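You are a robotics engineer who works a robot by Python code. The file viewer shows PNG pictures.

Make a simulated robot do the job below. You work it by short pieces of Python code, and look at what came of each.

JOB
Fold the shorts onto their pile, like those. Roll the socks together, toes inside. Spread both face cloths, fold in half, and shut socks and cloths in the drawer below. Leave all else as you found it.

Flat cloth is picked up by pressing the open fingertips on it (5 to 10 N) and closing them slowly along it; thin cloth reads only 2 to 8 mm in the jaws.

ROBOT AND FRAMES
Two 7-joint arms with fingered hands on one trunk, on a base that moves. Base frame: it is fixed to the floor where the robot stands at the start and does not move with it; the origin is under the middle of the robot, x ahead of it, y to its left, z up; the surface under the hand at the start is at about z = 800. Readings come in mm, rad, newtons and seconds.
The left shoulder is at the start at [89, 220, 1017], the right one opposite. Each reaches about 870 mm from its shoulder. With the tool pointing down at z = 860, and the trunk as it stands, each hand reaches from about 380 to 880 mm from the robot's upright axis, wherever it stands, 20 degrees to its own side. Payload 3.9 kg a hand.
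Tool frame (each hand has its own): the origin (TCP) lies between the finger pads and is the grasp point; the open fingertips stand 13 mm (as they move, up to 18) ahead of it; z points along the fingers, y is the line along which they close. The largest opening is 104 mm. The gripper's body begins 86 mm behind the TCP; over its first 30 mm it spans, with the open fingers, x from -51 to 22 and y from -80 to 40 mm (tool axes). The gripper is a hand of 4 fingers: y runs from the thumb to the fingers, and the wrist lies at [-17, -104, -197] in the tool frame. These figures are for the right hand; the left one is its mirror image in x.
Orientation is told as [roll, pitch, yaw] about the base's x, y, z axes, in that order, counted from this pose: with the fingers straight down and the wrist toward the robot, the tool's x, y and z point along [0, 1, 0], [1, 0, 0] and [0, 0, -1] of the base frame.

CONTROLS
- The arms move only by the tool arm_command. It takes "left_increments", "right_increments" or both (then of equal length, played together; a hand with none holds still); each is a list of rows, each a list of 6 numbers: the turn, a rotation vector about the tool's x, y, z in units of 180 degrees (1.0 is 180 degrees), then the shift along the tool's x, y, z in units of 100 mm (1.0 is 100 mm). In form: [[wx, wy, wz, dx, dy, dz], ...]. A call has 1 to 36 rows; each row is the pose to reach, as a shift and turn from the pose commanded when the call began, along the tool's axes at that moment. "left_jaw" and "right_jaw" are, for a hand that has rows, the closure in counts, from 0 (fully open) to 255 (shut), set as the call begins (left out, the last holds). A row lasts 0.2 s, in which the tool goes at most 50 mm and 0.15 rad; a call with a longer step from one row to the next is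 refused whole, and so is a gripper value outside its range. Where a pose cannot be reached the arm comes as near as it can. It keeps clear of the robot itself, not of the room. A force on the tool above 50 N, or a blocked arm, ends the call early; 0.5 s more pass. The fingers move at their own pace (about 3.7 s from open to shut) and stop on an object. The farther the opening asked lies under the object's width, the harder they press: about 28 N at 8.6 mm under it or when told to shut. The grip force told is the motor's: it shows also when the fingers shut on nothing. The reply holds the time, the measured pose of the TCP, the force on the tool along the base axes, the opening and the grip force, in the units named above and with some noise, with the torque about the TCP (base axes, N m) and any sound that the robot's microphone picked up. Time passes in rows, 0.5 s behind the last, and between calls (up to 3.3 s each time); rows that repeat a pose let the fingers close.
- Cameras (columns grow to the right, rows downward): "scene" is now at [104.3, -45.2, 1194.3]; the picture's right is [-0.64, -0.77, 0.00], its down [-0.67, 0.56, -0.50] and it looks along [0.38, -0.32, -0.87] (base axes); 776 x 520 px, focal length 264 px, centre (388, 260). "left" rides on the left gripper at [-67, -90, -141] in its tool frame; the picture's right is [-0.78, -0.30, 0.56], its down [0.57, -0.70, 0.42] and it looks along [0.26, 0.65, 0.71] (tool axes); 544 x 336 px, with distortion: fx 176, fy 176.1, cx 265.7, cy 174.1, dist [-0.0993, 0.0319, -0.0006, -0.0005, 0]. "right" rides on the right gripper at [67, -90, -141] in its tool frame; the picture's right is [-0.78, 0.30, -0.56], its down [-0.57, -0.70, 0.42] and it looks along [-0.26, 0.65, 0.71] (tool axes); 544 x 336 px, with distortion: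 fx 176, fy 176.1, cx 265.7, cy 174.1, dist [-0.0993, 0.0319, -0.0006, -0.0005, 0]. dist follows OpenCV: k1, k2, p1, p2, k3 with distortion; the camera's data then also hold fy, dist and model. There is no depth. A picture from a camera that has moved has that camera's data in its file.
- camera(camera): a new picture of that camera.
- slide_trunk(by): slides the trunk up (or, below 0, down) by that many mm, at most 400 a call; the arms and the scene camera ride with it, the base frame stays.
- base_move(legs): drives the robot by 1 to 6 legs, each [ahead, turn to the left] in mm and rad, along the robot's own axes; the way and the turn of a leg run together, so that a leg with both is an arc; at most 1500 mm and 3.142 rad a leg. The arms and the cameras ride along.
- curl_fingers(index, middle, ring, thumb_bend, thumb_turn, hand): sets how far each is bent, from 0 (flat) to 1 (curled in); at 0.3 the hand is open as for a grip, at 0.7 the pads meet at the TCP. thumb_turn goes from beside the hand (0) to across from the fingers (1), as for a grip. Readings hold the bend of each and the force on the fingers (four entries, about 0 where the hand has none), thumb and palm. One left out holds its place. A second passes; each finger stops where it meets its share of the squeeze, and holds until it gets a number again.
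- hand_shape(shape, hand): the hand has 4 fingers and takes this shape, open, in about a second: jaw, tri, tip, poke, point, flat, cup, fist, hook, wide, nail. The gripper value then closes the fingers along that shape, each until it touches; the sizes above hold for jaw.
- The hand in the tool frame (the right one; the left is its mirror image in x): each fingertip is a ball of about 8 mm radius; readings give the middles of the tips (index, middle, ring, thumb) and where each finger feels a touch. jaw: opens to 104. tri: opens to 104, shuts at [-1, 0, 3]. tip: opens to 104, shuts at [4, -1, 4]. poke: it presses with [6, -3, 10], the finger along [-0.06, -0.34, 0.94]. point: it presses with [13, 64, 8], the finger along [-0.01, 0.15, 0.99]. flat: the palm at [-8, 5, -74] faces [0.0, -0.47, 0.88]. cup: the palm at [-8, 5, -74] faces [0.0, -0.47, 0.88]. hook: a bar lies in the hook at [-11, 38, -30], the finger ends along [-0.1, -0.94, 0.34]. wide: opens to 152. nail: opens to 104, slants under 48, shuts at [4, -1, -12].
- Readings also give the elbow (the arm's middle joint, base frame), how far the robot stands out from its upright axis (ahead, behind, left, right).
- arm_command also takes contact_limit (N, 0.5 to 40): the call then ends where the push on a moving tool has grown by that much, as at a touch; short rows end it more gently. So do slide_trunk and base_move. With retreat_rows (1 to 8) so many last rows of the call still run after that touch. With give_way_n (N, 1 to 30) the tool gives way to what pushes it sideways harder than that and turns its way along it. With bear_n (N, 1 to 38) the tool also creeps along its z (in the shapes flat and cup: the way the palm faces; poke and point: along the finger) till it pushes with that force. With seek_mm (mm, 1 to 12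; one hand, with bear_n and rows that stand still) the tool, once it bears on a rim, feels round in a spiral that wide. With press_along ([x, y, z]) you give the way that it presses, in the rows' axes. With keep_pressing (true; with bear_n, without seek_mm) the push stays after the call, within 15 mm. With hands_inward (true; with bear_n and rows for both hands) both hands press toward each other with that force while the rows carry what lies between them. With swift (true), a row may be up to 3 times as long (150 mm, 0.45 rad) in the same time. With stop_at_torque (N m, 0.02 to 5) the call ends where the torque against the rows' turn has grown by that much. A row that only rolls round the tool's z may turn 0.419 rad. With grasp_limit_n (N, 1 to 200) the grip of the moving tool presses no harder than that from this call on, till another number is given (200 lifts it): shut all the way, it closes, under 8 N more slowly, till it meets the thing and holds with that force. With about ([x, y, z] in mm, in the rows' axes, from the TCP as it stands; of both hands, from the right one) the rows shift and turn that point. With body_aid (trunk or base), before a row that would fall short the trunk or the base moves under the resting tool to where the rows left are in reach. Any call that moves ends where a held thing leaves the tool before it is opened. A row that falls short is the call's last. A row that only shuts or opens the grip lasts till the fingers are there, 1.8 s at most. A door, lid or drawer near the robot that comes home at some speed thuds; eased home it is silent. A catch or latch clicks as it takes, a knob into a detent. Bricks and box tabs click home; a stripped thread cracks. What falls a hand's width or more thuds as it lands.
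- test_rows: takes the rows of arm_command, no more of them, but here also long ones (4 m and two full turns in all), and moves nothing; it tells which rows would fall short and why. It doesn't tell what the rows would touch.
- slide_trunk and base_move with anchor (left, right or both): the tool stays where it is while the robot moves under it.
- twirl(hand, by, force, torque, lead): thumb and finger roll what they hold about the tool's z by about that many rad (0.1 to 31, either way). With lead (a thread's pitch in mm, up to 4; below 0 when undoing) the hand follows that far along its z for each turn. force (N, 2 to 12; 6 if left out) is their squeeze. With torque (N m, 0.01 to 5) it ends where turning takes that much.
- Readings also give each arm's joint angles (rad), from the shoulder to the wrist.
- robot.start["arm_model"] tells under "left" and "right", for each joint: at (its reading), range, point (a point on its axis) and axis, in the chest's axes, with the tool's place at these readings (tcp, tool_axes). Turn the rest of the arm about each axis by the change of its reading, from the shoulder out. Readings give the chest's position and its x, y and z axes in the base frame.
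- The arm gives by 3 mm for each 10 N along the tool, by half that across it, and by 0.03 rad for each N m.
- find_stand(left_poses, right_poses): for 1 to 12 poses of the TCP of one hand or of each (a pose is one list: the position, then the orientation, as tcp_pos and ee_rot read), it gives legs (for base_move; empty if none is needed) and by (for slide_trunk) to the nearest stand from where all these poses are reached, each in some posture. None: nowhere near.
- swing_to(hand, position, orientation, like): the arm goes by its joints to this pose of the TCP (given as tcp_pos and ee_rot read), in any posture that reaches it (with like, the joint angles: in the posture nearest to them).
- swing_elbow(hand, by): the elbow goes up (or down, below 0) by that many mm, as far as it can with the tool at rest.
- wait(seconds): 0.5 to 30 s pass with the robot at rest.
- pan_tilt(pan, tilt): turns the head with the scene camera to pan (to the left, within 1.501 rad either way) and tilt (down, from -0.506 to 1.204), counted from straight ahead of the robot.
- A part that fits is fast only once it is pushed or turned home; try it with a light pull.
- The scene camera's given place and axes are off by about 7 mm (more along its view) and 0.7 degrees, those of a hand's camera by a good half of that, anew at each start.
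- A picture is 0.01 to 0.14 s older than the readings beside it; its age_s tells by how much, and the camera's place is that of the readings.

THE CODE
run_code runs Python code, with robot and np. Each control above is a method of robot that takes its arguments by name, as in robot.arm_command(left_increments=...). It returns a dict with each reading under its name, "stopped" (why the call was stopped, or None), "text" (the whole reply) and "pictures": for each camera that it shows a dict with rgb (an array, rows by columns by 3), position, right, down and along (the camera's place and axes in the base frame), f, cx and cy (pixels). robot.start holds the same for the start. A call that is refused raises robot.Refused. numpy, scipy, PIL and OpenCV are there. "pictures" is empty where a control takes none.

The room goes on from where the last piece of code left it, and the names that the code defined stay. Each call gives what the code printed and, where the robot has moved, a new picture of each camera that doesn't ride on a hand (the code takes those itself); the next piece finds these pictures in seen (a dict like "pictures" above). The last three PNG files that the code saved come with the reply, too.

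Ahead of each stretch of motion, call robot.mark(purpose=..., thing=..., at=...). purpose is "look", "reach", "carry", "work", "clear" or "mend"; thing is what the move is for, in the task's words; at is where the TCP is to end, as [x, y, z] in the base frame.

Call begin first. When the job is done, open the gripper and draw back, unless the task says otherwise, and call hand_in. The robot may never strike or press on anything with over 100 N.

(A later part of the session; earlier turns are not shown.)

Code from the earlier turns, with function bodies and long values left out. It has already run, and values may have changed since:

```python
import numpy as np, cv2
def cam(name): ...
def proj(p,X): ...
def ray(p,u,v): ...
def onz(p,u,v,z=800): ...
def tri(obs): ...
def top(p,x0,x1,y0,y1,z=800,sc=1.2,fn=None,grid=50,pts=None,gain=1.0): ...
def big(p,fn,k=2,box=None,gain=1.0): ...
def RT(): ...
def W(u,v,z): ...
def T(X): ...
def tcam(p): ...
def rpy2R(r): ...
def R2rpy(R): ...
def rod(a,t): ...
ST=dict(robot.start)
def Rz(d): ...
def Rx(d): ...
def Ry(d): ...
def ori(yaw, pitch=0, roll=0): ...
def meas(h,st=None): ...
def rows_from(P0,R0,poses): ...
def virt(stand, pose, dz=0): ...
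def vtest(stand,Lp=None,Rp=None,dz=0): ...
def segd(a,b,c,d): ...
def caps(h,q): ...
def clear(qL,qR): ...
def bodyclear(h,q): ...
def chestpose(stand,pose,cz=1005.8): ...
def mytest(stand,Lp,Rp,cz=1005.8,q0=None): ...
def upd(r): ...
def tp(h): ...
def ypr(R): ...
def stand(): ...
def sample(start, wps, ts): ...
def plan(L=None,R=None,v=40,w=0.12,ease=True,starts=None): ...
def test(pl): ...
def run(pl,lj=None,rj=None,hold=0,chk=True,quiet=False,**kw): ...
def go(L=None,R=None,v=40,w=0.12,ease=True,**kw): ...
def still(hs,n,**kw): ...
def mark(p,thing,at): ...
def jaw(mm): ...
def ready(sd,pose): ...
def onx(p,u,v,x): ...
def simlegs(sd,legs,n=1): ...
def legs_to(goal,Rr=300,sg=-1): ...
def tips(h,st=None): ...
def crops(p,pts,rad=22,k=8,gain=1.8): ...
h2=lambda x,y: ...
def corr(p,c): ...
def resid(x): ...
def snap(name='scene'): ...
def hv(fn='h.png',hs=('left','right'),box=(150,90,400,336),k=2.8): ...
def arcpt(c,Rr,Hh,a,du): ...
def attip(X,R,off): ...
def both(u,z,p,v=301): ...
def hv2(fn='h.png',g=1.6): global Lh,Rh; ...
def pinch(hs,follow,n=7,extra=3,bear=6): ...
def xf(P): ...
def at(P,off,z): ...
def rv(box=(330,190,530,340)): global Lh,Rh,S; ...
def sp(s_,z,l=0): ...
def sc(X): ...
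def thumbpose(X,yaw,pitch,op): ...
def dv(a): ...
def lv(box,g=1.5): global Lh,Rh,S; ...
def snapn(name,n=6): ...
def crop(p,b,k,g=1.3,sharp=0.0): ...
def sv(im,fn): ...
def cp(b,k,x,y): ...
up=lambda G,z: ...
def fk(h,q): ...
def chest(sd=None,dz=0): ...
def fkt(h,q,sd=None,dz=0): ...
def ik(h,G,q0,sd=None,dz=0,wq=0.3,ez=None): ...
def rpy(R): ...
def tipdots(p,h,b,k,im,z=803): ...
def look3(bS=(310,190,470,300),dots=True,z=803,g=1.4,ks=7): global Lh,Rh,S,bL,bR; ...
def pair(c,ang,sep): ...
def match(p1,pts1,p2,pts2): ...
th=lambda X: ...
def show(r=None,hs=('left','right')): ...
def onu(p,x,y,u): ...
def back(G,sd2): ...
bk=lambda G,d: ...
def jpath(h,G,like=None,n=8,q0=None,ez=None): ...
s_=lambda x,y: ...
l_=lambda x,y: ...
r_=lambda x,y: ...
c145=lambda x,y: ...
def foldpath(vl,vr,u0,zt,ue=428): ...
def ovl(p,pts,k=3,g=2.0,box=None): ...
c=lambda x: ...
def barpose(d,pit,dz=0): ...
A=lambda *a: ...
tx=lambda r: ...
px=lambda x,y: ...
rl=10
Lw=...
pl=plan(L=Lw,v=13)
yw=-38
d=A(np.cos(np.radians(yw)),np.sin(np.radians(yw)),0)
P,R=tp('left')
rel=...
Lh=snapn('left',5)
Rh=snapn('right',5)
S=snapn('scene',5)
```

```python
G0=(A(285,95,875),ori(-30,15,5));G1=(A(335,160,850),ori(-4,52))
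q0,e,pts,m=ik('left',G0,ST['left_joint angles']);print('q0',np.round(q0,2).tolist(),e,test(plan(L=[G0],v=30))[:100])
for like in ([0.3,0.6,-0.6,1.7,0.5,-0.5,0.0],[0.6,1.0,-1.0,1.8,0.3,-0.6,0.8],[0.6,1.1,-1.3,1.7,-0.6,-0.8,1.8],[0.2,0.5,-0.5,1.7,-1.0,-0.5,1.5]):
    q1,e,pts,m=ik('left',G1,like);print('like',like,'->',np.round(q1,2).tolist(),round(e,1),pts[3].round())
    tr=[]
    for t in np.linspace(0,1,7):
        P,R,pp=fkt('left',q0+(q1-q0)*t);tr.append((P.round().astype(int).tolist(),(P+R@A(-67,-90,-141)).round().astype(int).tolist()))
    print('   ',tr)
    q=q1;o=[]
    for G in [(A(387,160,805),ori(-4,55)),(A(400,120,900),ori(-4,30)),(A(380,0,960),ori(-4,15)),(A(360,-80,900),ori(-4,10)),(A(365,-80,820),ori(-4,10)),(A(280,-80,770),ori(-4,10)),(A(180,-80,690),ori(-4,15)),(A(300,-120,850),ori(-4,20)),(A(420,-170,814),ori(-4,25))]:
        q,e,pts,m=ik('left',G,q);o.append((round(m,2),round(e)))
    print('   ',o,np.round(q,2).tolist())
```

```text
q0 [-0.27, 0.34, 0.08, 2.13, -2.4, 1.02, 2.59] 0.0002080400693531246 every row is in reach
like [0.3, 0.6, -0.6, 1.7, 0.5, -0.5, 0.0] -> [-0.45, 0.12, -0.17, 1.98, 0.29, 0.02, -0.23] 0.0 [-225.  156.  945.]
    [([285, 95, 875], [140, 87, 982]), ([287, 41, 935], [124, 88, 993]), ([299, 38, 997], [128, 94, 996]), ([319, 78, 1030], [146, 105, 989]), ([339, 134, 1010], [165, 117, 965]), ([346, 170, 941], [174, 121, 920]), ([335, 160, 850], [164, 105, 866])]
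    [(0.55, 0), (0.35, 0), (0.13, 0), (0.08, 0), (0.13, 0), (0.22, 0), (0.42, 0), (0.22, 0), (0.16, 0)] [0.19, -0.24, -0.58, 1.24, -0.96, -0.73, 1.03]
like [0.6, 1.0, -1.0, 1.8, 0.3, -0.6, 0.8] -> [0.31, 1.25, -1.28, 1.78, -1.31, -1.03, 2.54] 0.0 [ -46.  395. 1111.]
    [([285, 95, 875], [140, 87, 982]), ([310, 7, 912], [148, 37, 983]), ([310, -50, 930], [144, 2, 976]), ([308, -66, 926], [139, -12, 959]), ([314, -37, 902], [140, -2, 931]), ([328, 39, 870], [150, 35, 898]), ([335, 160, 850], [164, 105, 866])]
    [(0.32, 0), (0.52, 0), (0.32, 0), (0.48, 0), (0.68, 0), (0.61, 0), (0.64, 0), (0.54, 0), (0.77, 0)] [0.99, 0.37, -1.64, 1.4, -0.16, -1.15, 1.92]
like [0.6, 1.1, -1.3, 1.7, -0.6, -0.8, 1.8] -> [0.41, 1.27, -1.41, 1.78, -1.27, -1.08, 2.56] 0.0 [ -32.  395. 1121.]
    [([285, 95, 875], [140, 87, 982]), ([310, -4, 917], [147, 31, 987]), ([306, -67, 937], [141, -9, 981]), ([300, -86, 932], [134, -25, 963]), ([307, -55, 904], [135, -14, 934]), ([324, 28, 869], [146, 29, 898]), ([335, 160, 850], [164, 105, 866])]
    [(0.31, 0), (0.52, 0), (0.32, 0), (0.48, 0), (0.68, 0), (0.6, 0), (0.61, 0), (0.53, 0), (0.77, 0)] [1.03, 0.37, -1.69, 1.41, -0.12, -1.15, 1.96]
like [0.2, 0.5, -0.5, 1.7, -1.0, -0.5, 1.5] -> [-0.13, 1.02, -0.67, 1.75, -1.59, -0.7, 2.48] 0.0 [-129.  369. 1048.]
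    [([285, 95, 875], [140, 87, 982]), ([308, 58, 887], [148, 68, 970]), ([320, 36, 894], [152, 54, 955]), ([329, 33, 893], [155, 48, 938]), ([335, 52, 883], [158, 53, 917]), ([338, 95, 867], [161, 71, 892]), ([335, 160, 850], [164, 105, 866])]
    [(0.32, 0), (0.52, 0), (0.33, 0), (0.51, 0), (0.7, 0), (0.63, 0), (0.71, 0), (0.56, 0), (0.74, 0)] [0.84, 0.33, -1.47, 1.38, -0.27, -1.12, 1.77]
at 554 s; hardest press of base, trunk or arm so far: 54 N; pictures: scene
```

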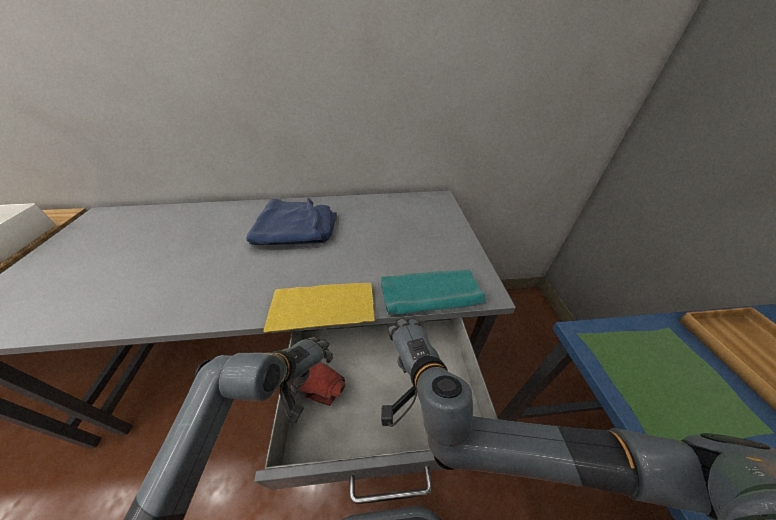

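```python
mark('reach','yellow face cloth',(387,160,805))
go(L=[(A(275,70,835),ori(-35,6,8)),G0],v=32,lj=jaw(32))
G1=(A(335,160,848),ori(-4,52))
r=upd(robot.swing_to(hand='left',position=[float(x) for x in W(*G1[0])],orientation=[float(x) for x in rpy(G1[1])],like=[-0.05,1.05,-0.8,1.75,-1.52,-0.75,2.48]));show(r)
print(np.round(ST['left_joint angles'],2))
hv2();S=snapn('scene',6)
top(S,60,480,-400,180,z=690,sc=1.9,fn='t.png',gain=1.6);
top(S,340,620,-480,250,z=804,sc=1.8,fn='u.png',gain=1.3);
```

```text
t 555.4 stopped: None | left joints allow a turn about the tool's z of: [5.411, -0.349] hardest press of base, trunk or arm so far: 54 N stops so far: 1
  left [284.8  94.7 875.1] ypr [-29.8  15.    4.8] F [-0.9  0.3  0. ] open 30.7 grip 0.1 ff [0.0, 0.0, 0.0, 0.1, 0.1, 0.0]
  elbows [-173.  233.  948.] [ -39. -517. 1021.] chest z 1215.4
t 558.1 stopped: None | hardest press of base, trunk or arm so far: 54 N stops so far: 1
  left [334.6 160.5 848. ] ypr [-3.8 51.9 -0.1] F [-1.9 -0.3  0.3] open 32.2 grip 0.1 ff [0.0, 0.0, 0.0, 0.0, 0.0, 0.0]
  right [ 259.6 -149.8  866.2] ypr [10.2 25.  -0.3] F [ 0.6 -0.3  1.1] open 38.0 grip 0.0 ff [0.0, 0.0, 0.0, 0.0, 0.1, 0.0]
  elbows [-115.  377. 1058.] [ -39. -517. 1021.] chest z 1215.1
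[-0.1  1.1 -0.8  1.8 -1.5 -0.8  2.5]
at 558 s; hardest press of base, trunk or arm so far: 54 N; pictures: scene, h.png, t.png, u.png
```

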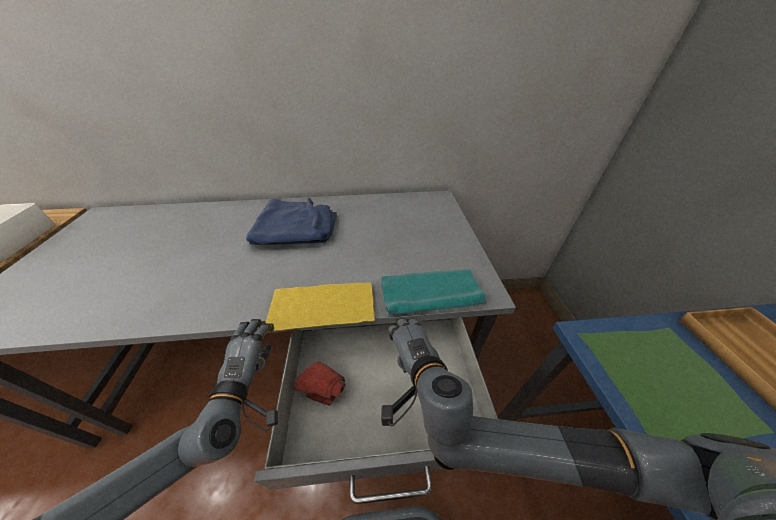

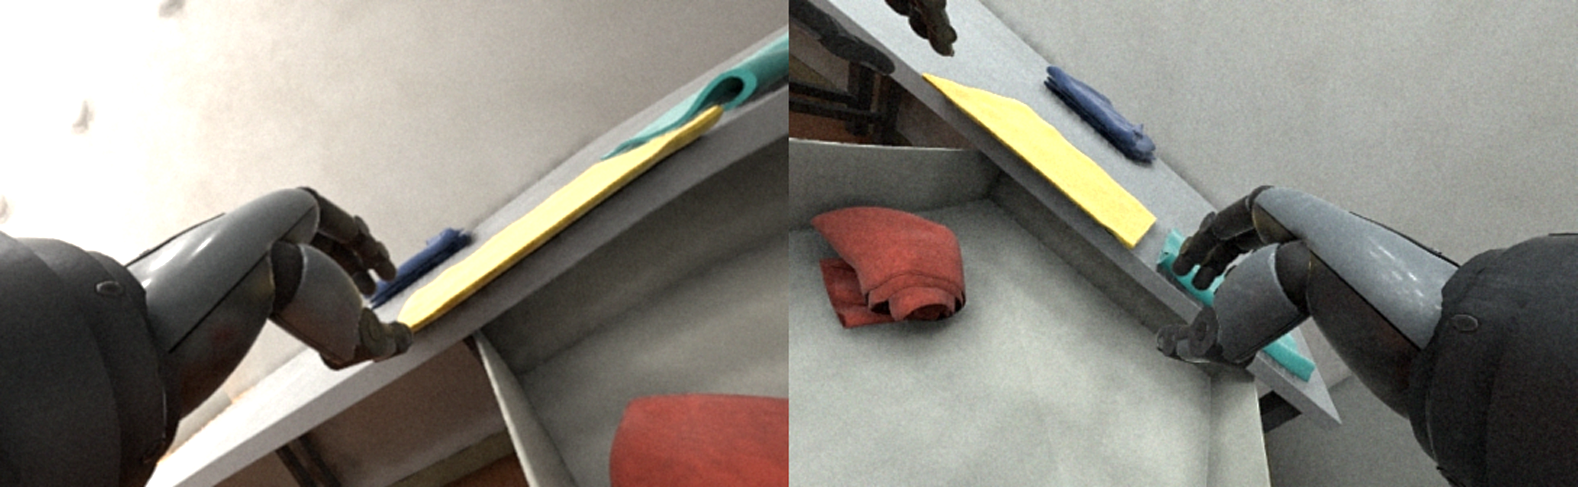

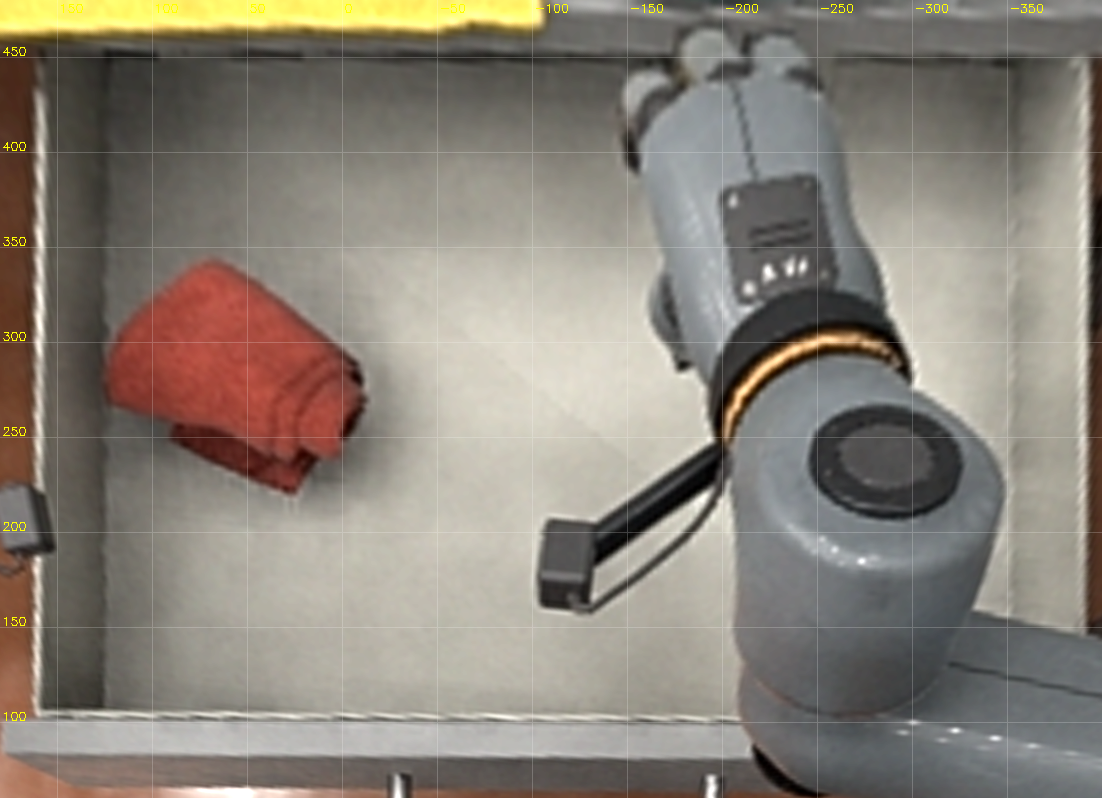

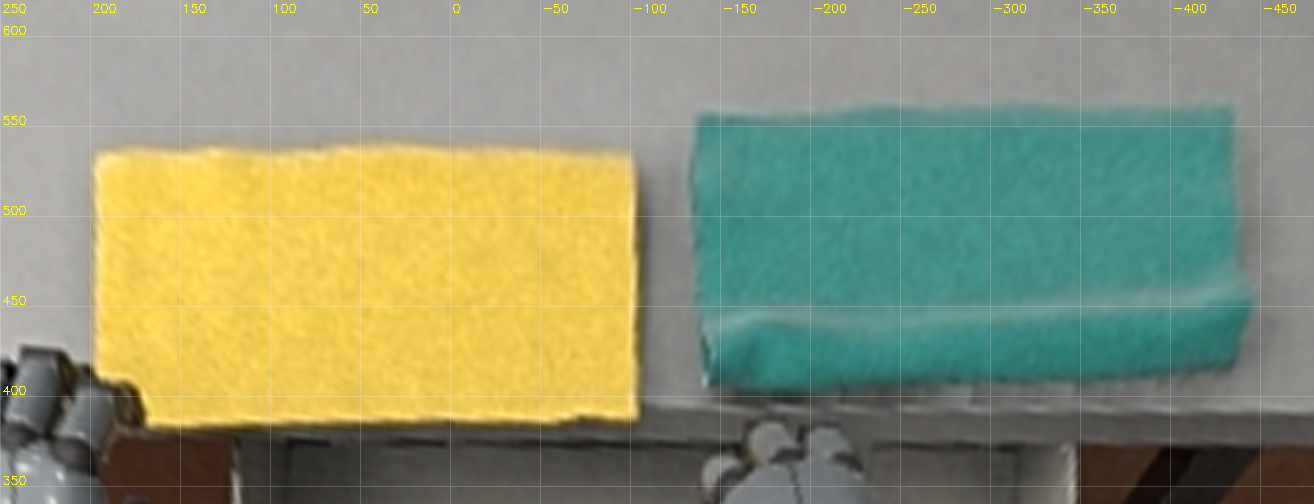

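```python
YL=(A(385,163,806),ori(-3,50));YR=(A(387,-71,806),ori(3,50))
Lw=[(A(348,161,836),ori(-4,51)),(A(366,162,820),ori(-3,50)),YL]
Rw=[(A(320,-95,850),ori(6,42)),(A(364,-73,822),ori(3,50)),YR]
go(L=Lw,R=Rw,v=22,lj=jaw(36),rj=jaw(36))
print(tips('left'),tips('right'))
Lh=snapn('left',4);Rh=snapn('right',4);S=snapn('scene',4)
sv(np.hstack([ovl(Lh,[],4,1.8,(220,140,380,290)),ovl(Rh,[],4,1.8,(160,140,320,290))]),'h.png')
sv(ovl(S,[],6,1.5,(230,270,420,370)),'t.png')
```

```text
t 560.6 stopped: None | left joints allow a turn about the tool's z of: [1.571, -2.618] right joints allow a turn about the tool's z of: [1.047, -3.665] hardest press of base, trunk or arm so far: 54 N stops so far: 1
  left [384.7 162.3 806. ] ypr [-3.5 50.1 -0. ] F [-1.6 -0.2  0.1] open 36.0 grip 0.1 ff [0.0, 0.1, 0.1, 0.0, 0.0, 0.0]
  right [386.8 -70.6 805.9] ypr [ 3.1 50.   0. ] F [ 0.8 -0.6  1.4] open 36.8 grip 0.1 ff [0.0, 0.0, 0.0, 0.0, 0.0, 0.1]
  elbows [ -76.  352. 1030.] [  26. -387.  972.] chest z 1216.6
[[404.  152.5 822.9]
 [404.8 172.  822.2]
 [403.  193.6 826. ]
 [370.3 163.8 783.2]] [[ 406.5  -61.2  823. ]
 [ 407.   -81.2  823. ]
 [ 405.3 -101.6  825. ]
 [ 372.4  -71.2  782.4]]
at 561 s; hardest press of base, trunk or arm so far: 54 N; pictures: scene, h.png, t.png
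```

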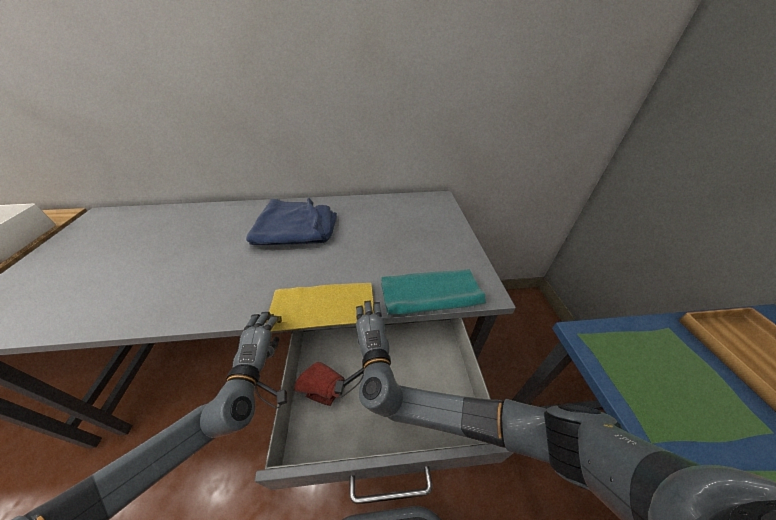

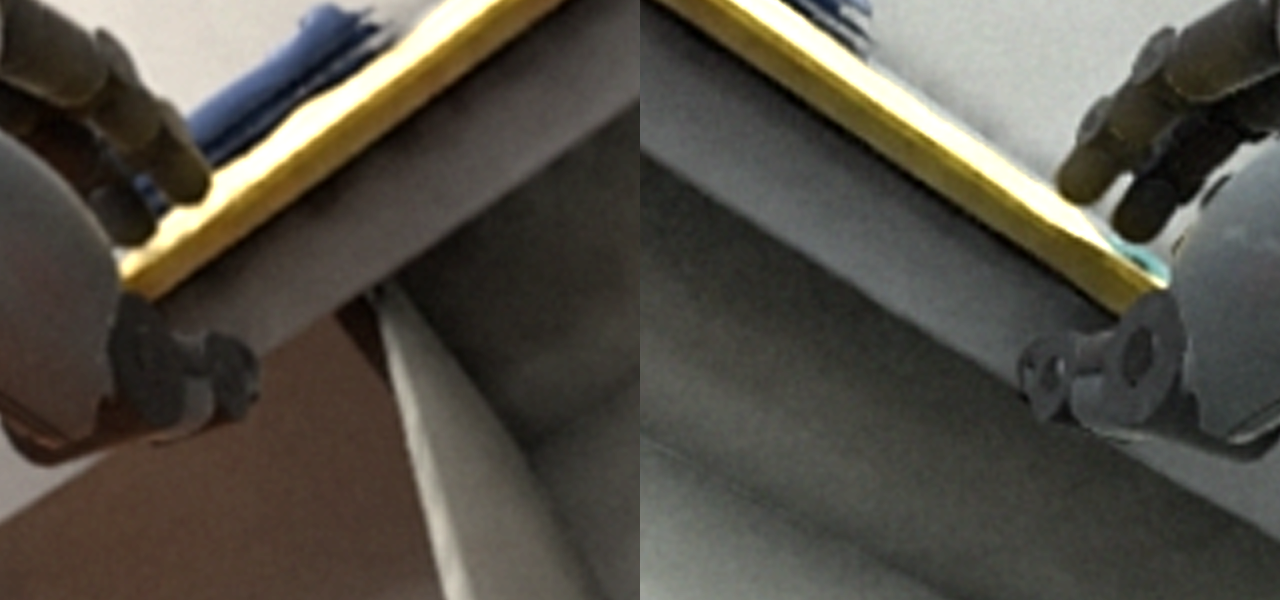

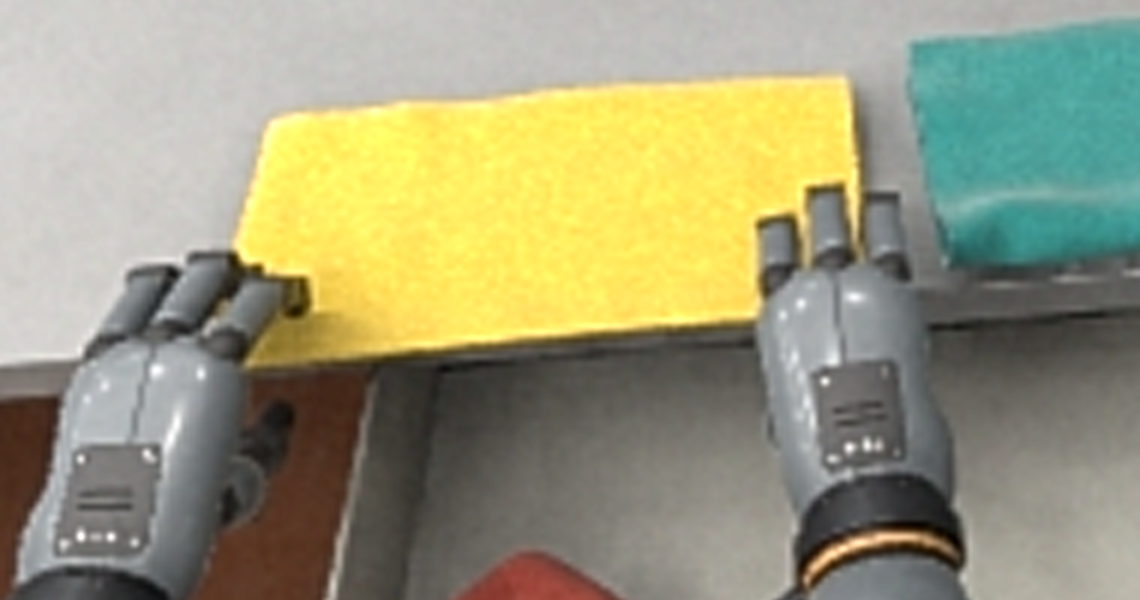

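```python
mark('work','yellow face cloth',(373,163,797))
def rows_w(h,ds):
    P,R=tp(h);return [[0,0,0]+list(R.T@A(*d_)/100) for d_ in ds]
ds=[(0,0,0)]*4+[(-4,0,0),(-8,0,0),(-12,0,0),(-12,0,0)]
pa=tp('left')[1].T@A(0,0,-1);print(pa)
r=upd(robot.arm_command(left_increments=rows_w('left',ds),right_increments=rows_w('right',ds),bear_n=4,press_along=[0,float(pa[1]),float(pa[2])]));show(r)
print(tips('left'),tips('right'))
Lh=snapn('left',4);Rh=snapn('right',4);S=snapn('scene',4)
sv(np.hstack([ovl(Lh,[],4,1.8,(220,140,380,290)),ovl(Rh,[],4,1.8,(160,140,320,290))]),'h.png')
top(S,340,620,-200,250,z=804,sc=2.4,fn='u.png',gain=1.3);
```

```text
[ 0.  -0.8  0.6]
t 562.6 stopped: None | left joints allow a turn about the tool's z of: [2.443, -2.618] right joints allow a turn about the tool's z of: [1.222, -3.491] hardest press of base, trunk or arm so far: 54 N stops so far: 1
  left [372.4 162.  797.7] ypr [-3.5 50.1 -0. ] F [-2.1 -0.4  2. ] open 36.8 grip 0.2 ff [0.1, 0.0, 0.1, 0.0, 0.1, 0.0]
  right [374.6 -71.4 801.3] ypr [ 3.1 49.9  0.1] F [ 0.9 -0.7  1.4] open 36.8 grip 0.1 ff [0.0, 0.0, 0.0, 0.0, 0.1, 0.0]
  elbows [ -83.  352. 1030.] [  19. -389.  969.] chest z 1216.5
[[391.6 152.1 814.6]
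 [393.4 171.2 815.3]
 [390.6 193.2 817.7]
 [357.9 163.4 774.9]] [[ 394.2  -61.9  818.4]
 [ 394.8  -81.9  818.4]
 [ 393.1 -102.3  820.4]
 [ 360.2  -72.   777.8]]
at 563 s; hardest press of base, trunk or arm so far: 54 N; pictures: scene, h.png, u.png
```

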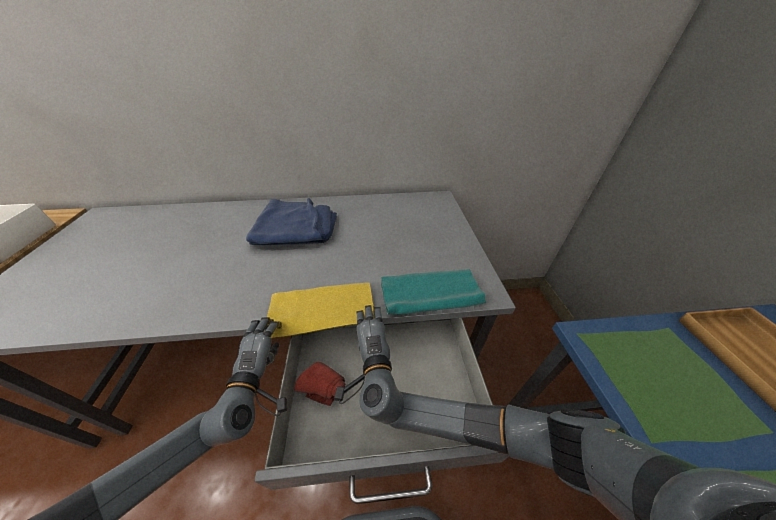

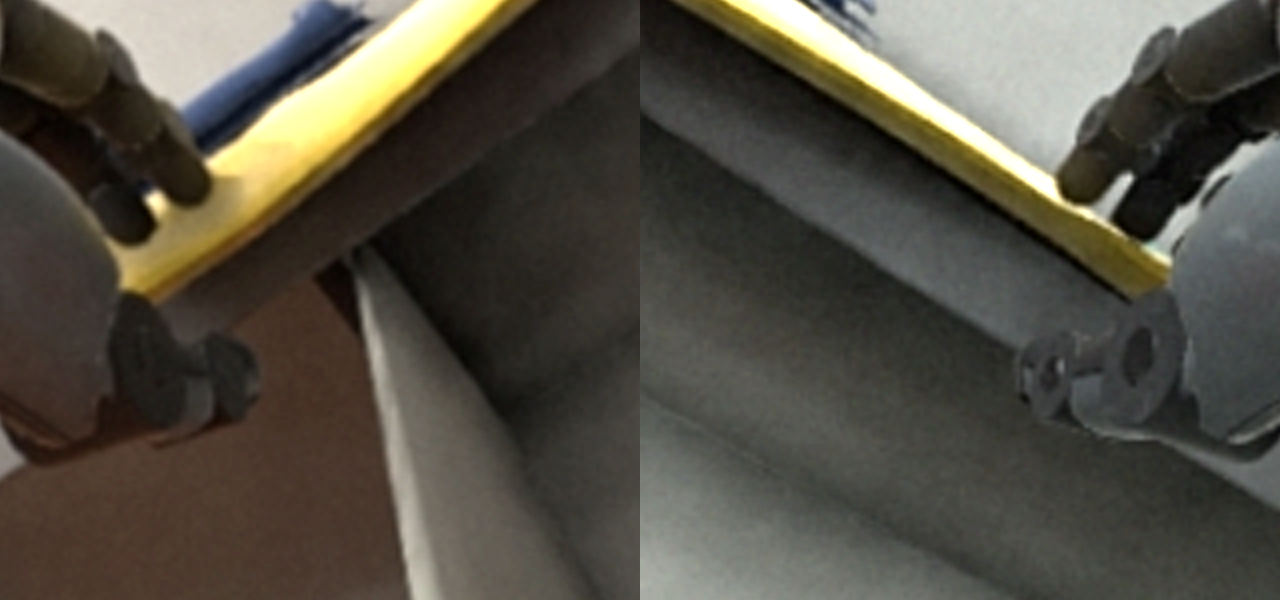

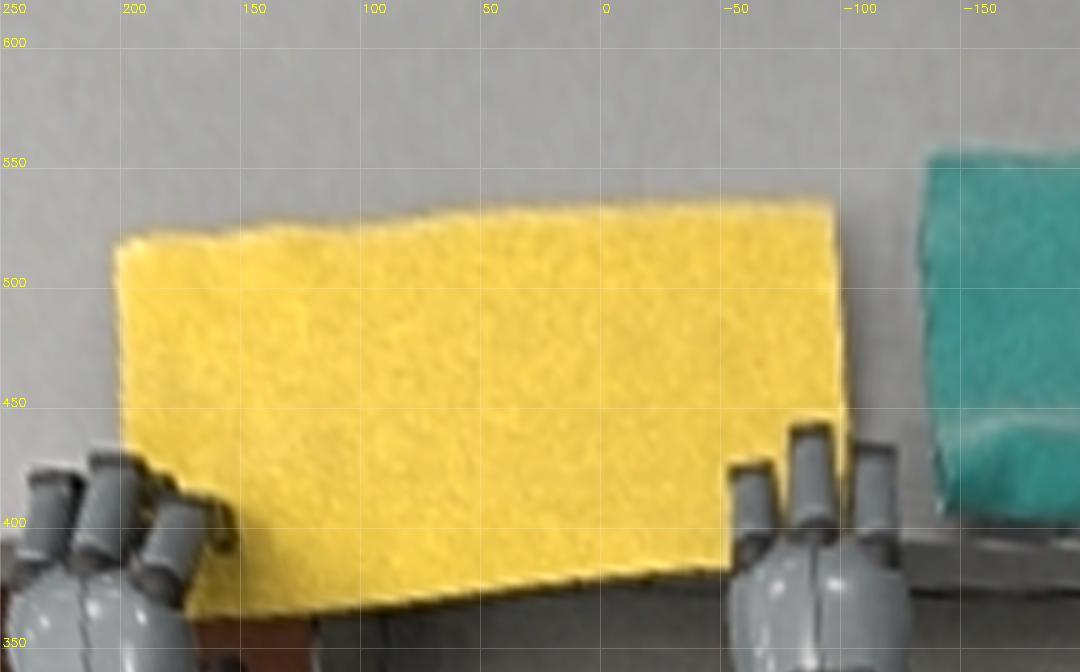

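```python
P,R=tp('right')
mark('mend','yellow face cloth',(372,-71,796.5))
pl={'right':[(A(u_,-71,z_),R) for u_,z_ in((380,803),(386,802),(387,798),(387,796.3),(383,796.3),(378,796.3),(373,796.3),(371.5,796.3))]}
run(pl)
print(tips('left'),tips('right'))
Lh=snapn('left',4);Rh=snapn('right',4);S=snapn('scene',4)
sv(np.hstack([ovl(Lh,[],4,1.8,(220,140,380,290)),ovl(Rh,[],4,1.8,(160,140,320,290))]),'h.png')
top(S,340,620,-200,250,z=804,sc=2.4,fn='u.png',gain=1.3);
```

```text
t 564.7 stopped: None | right joints allow a turn about the tool's z of: [1.222, -3.491] hardest press of base, trunk or arm so far: 54 N stops so far: 1
  right [371.2 -70.5 796.3] ypr [ 3.2 50.   0. ] F [ 1.5 -0.6  2.4] open 36.8 grip 0.0 ff [0.1, 0.1, 0.1, 0.1, 0.0, 0.0]
  elbows [ -83.  352. 1030.] [  18. -387.  967.] chest z 1216.5
[[391.2 152.4 814.4]
 [393.  171.5 815. ]
 [390.2 193.5 817.4]
 [357.6 163.7 774.6]] [[ 390.8  -61.   813.4]
 [ 391.4  -81.   813.4]
 [ 389.7 -101.4  815.4]
 [ 356.8  -71.1  772.8]]
at 565 s; hardest press of base, trunk or arm so far: 54 N; pictures: scene, h.png, u.png
```

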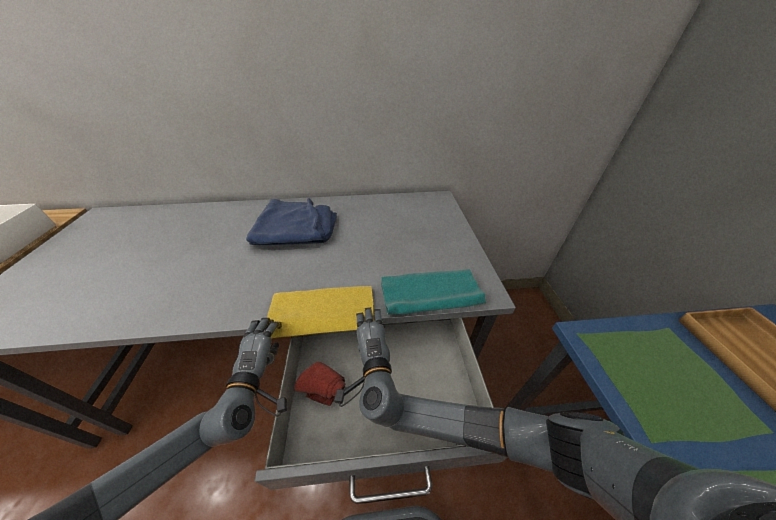

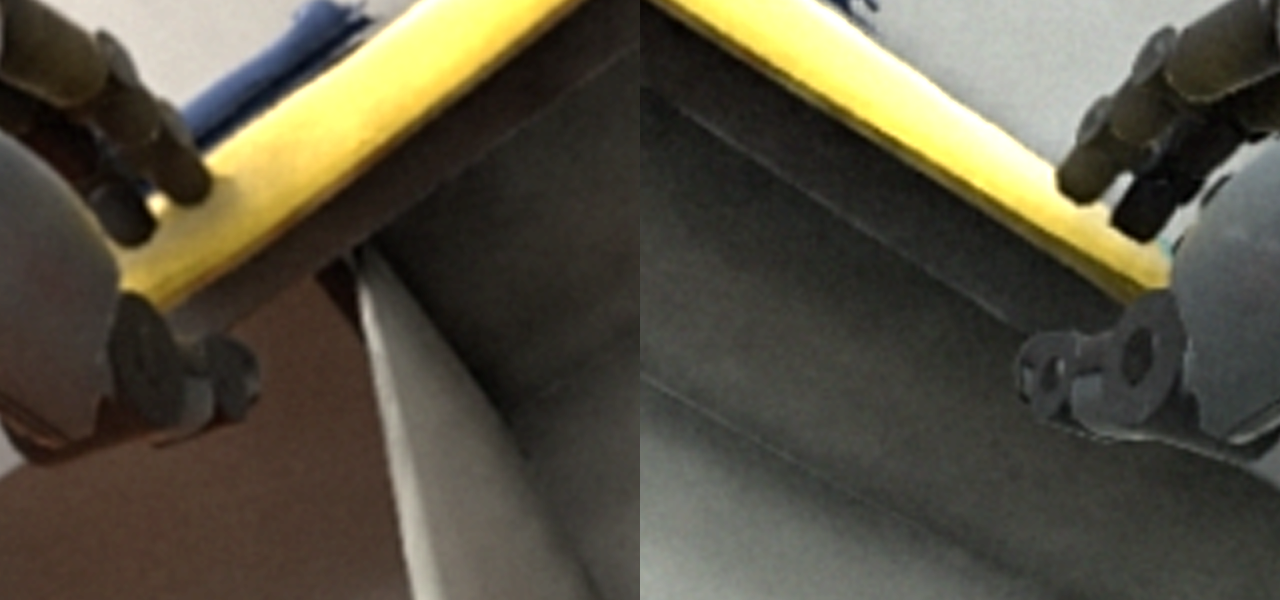

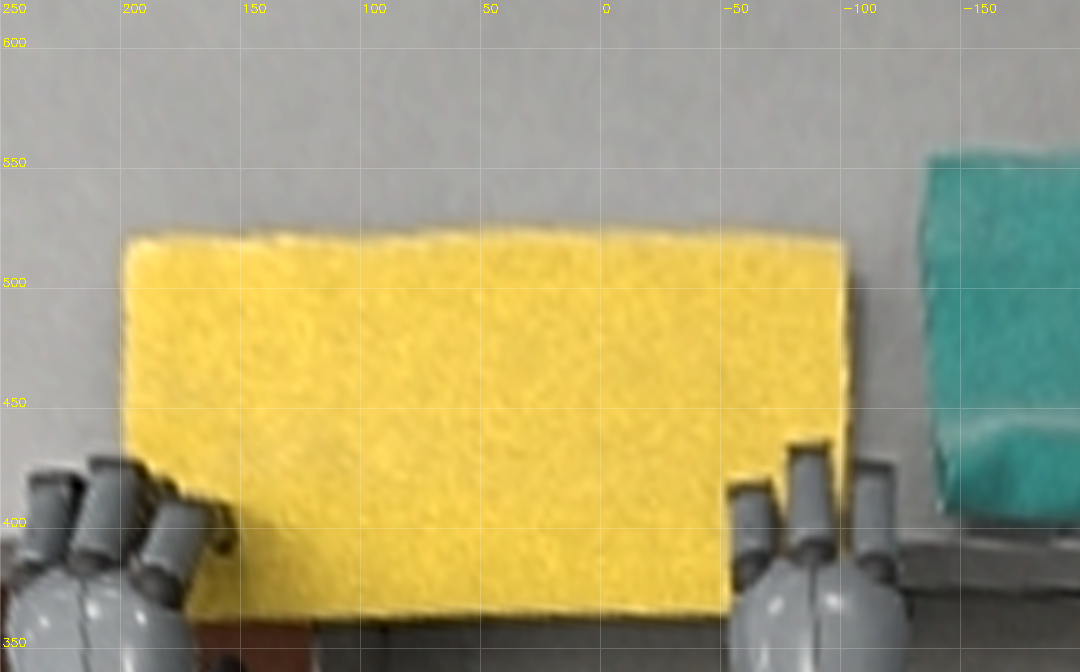

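```python
mark('reach','yellow face cloth',(383,163,810))
rows=[[0,0,0,0,min(1,(i+1)/6)*0.17,-min(1,(i+1)/6)*0.02] for i in range(9)]
r=upd(robot.arm_command(left_increments=rows,right_increments=rows,left_jaw=255,right_jaw=255));show(r)
print(tips('left'),tips('right'))
Lh=snapn('left',4);Rh=snapn('right',4);S=snapn('scene',4)
sv(np.hstack([ovl(Lh,[],4,1.8,(220,140,380,290)),ovl(Rh,[],4,1.8,(160,140,320,290))]),'h.png')
top(S,340,620,-200,250,z=804,sc=2.4,fn='u.png',gain=1.3);
```

```text
t 567.0 stopped: None | left joints allow a turn about the tool's z of: [1.571, -2.618] right joints allow a turn about the tool's z of: [1.222, -3.491] hardest press of base, trunk or arm so far: 54 N stops so far: 1
  left [381.3 161.5 811.9] ypr [-3.5 50.1 -0.1] F [-3.5 -1.4  2. ] open 0.0 grip 27.8 ff [0.1, 0.1, 0.1, 0.0, 0.0, 0.1]
  right [380.4 -69.4 812.1] ypr [ 3.1 50.1  0.1] F [0.1 0.7 4. ] open 0.0 grip 28.2 ff [0.0, 0.0, 0.0, 0.0, 0.0, 0.0]
  elbows [ -80.  354. 1032.] [  22. -389.  970.] chest z 1216.4
[[387.9 154.5 812.4]
 [389.3 172.3 813.2]
 [384.8 190.1 812.9]
 [376.1 161.4 801.5]] [[388.1 -62.  814.7]
 [388.2 -79.7 812.7]
 [383.7 -98.3 812.3]
 [375.1 -69.3 801.4]]
at 567 s; hardest press of base, trunk or arm so far: 54 N; pictures: scene, h.png, u.png
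```

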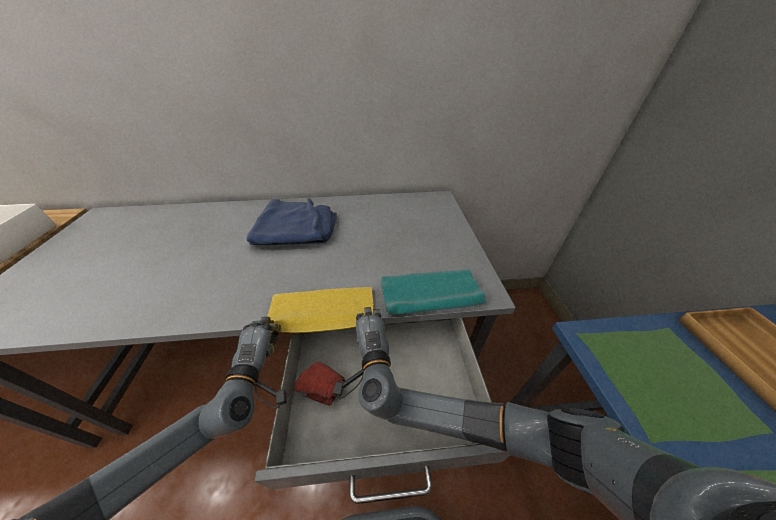

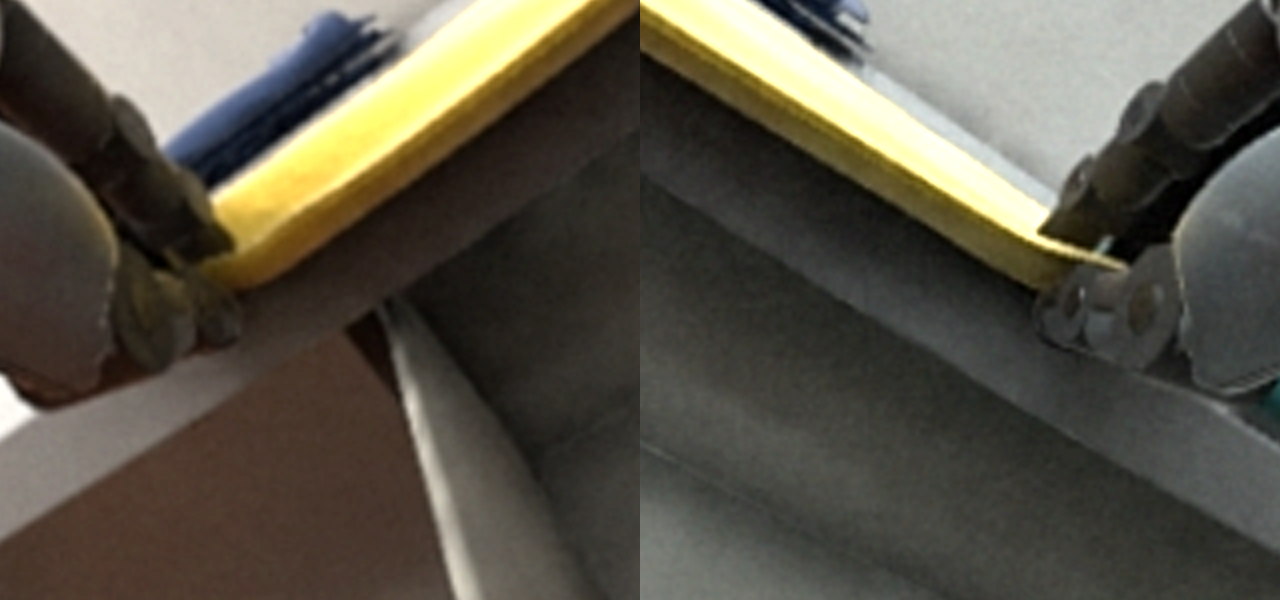

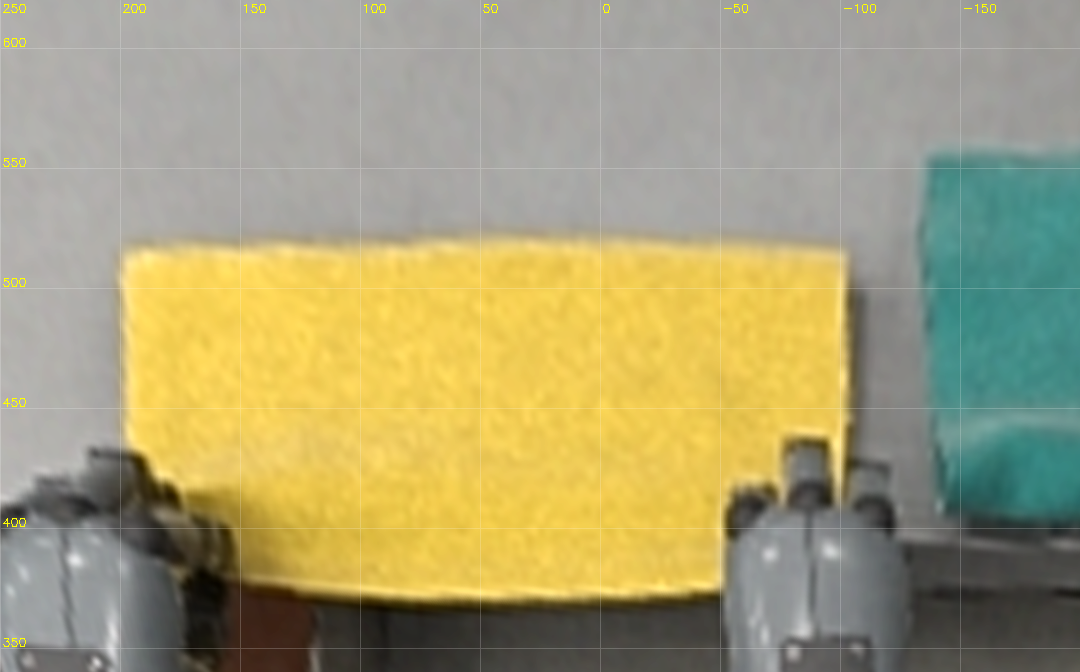

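```python
def two(ys,sp=231,k=0.08):
    return dict(L=[(A(u_,v_,z_),ori(-3,p_)) for u_,v_,z_,p_ in ys],R=[(A(u_,v_-sp,z_),ori(3,p_)) for u_,v_,z_,p_ in ys])
up_=two([(378,161,850,46),(362,150,905,38),(338,95,932,32),(335,0,905,30),(350,-55,860,33),(362,-60,828,35)])
lay_=two([(370,-60,808,35),(335,-60,795,30),(285,-60,770,24),(235,-60,725,16),(210,-60,697,11),(205,-60,690,10)])
pl=plan(L=up_['L']+lay_['L'],R=up_['R']+lay_['R'],v=22);print(test(pl))
for h,k in(('left','L'),('right','R')):
    q=np.array(ST[h+'_joint angles'])
    for G in up_[k]+lay_[k]:
        q,e,pts,m=ik(h,G,q);print('  ',G[0].round(),np.round(q,2).tolist(),round(e,1),pts[3].round(),round(m,2))
```

```text
every row is in reach
   [378. 161. 850.] [0.03, 1.03, -0.76, 1.71, -1.3, -0.63, 2.3] 0.0 [ -90.  369. 1051.] 0.7
   [362. 150. 905.] [0.1, 1.24, -0.83, 2.02, -0.79, -0.72, 1.96] 0.0 [ -80.  398. 1105.] 0.49
   [338.  95. 932.] [0.22, 1.23, -0.94, 2.23, -0.49, -0.93, 1.67] 0.0 [ -57.  394. 1105.] 0.28
   [335.   0. 905.] [0.35, 0.88, -1.11, 2.13, -0.5, -1.14, 1.53] 0.0 [ -12.  333. 1033.] 0.39
   [350. -55. 860.] [0.4, 0.67, -1.21, 1.87, -0.66, -1.13, 1.62] 0.0 [  8. 281. 999.] 0.65
   [362. -60. 828.] [0.41, 0.62, -1.24, 1.72, -0.76, -1.08, 1.74] 0.0 [ 11. 268. 992.] 0.8
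   [370. -60. 808.] [0.42, 0.59, -1.25, 1.63, -0.79, -1.04, 1.79] 0.0 [ 14. 261. 990.] 0.88
   [335. -60. 795.] [0.37, 0.61, -1.27, 1.72, -0.72, -1.08, 1.73] 0.0 [ -1. 268. 987.] 0.8
   [285. -60. 770.] [0.3, 0.63, -1.31, 1.79, -0.68, -1.13, 1.69] 0.0 [-22. 275. 981.] 0.72
   [235. -60. 725.] [0.24, 0.62, -1.35, 1.79, -0.62, -1.14, 1.67] 0.0 [-42. 274. 974.] 0.72
   [210. -60. 697.] [0.21, 0.61, -1.37, 1.76, -0.57, -1.13, 1.67] 0.0 [-50. 271. 970.] 0.75
   [205. -60. 690.] [0.21, 0.6, -1.38, 1.75, -0.56, -1.12, 1.67] 0.0 [-51. 270. 969.] 0.76
   [378. -70. 850.] [0.43, 0.44, -1.23, 1.54, -1.01, -1.1, 1.84] 0.0 [  20. -402.  974.] 0.84
   [362. -81. 905.] [0.43, 0.52, -1.17, 1.84, -0.73, -1.19, 1.54] 0.0 [  21. -423.  983.] 0.68
   [ 338. -136.  932.] [0.37, 0.7, -1.08, 2.11, -0.54, -1.24, 1.41] 0.0 [   1. -473. 1002.] 0.41
   [ 335. -231.  905.] [0.2, 0.99, -0.96, 2.17, -0.51, -1.01, 1.52] 0.0 [ -50. -540. 1046.] 0.35
   [ 350. -286.  860.] [0.1, 1.05, -0.89, 1.98, -0.72, -0.78, 1.75] 0.0 [ -75. -552. 1055.] 0.53
   [ 362. -291.  828.] [0.1, 0.98, -0.89, 1.83, -0.88, -0.71, 1.88] 0.0 [ -74. -539. 1039.] 0.69
   [ 370. -291.  808.] [0.12, 0.93, -0.9, 1.74, -0.94, -0.67, 1.94] 0.0 [ -69. -530. 1029.] 0.78
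   [ 335. -291.  795.] [0.07, 0.98, -0.94, 1.83, -0.84, -0.71, 1.86] 0.0 [ -82. -540. 1038.] 0.68
   [ 285. -291.  770.] [0.0, 1.03, -0.98, 1.91, -0.78, -0.75, 1.82] 0.0 [-101. -549. 1047.] 0.6
   [ 235. -291.  725.] [-0.04, 1.03, -1.05, 1.91, -0.72, -0.76, 1.78] 0.0 [-114. -549. 1046.] 0.6
   [ 210. -291.  697.] [-0.05, 1.02, -1.09, 1.89, -0.66, -0.76, 1.74] 0.0 [-117. -546. 1043.] 0.63
   [ 205. -291.  690.] [-0.05, 1.01, -1.1, 1.88, -0.65, -0.75, 1.74] 0.0 [-117. -545. 1041.] 0.64
at 567 s; hardest press of base, trunk or arm so far: 54 N; pictures: scene
```

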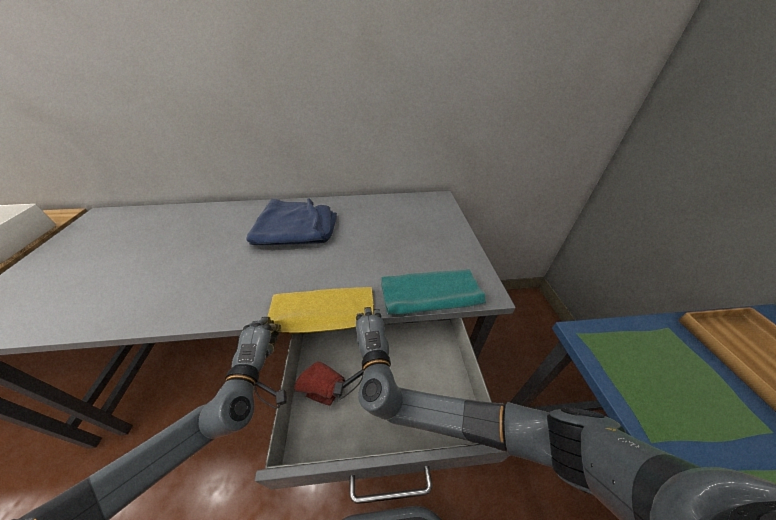

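```python
mark('carry','yellow face cloth',(205,-60,690))
up_=two([(378,161,850,46),(360,161,902,38),(328,152,925,32),(322,60,918,30),(345,-50,868,33),(362,-60,830,35)])
go(**up_,v=24,hold=1)
Lh=snapn('left',4);Rh=snapn('right',4);S=snapn('scene',4)
sv(np.hstack([ovl(Lh,[],2,2.0,(160,0,544,336)),ovl(Rh,[],2,2.0,(0,0,384,336))]),'h.png')
sv(ovl(S,[],5,1.7,(280,270,500,420)),'t.png')
```

```text
t 571.3 stopped: None | left joints allow a turn about the tool's z of: [4.189, -1.396] right joints allow a turn about the tool's z of: [2.269, -5.76] hardest press of base, trunk or arm so far: 54 N stops so far: 1
  left [364.7 -60.5 828.9] ypr [-3.  35.   0.2] F [-1.5 -1.7  0.2] open 0.0 grip 28.1 ff [0.0, 0.1, 0.1, 0.0, 0.0, 0.0]
  right [ 362.4 -291.4  828.1] ypr [ 3.1 34.8 -0.1] F [0.9 1.5 1.3] open 0.0 grip 28.0 ff [0.1, 0.0, 0.1, 0.0, 0.1, 0.0]
  elbows [ -4. 261. 980.] [ -84. -534. 1028.] chest z 1215.7
at 573 s; hardest press of base, trunk or arm so far: 54 N; pictures: scene, h.png, t.png
```

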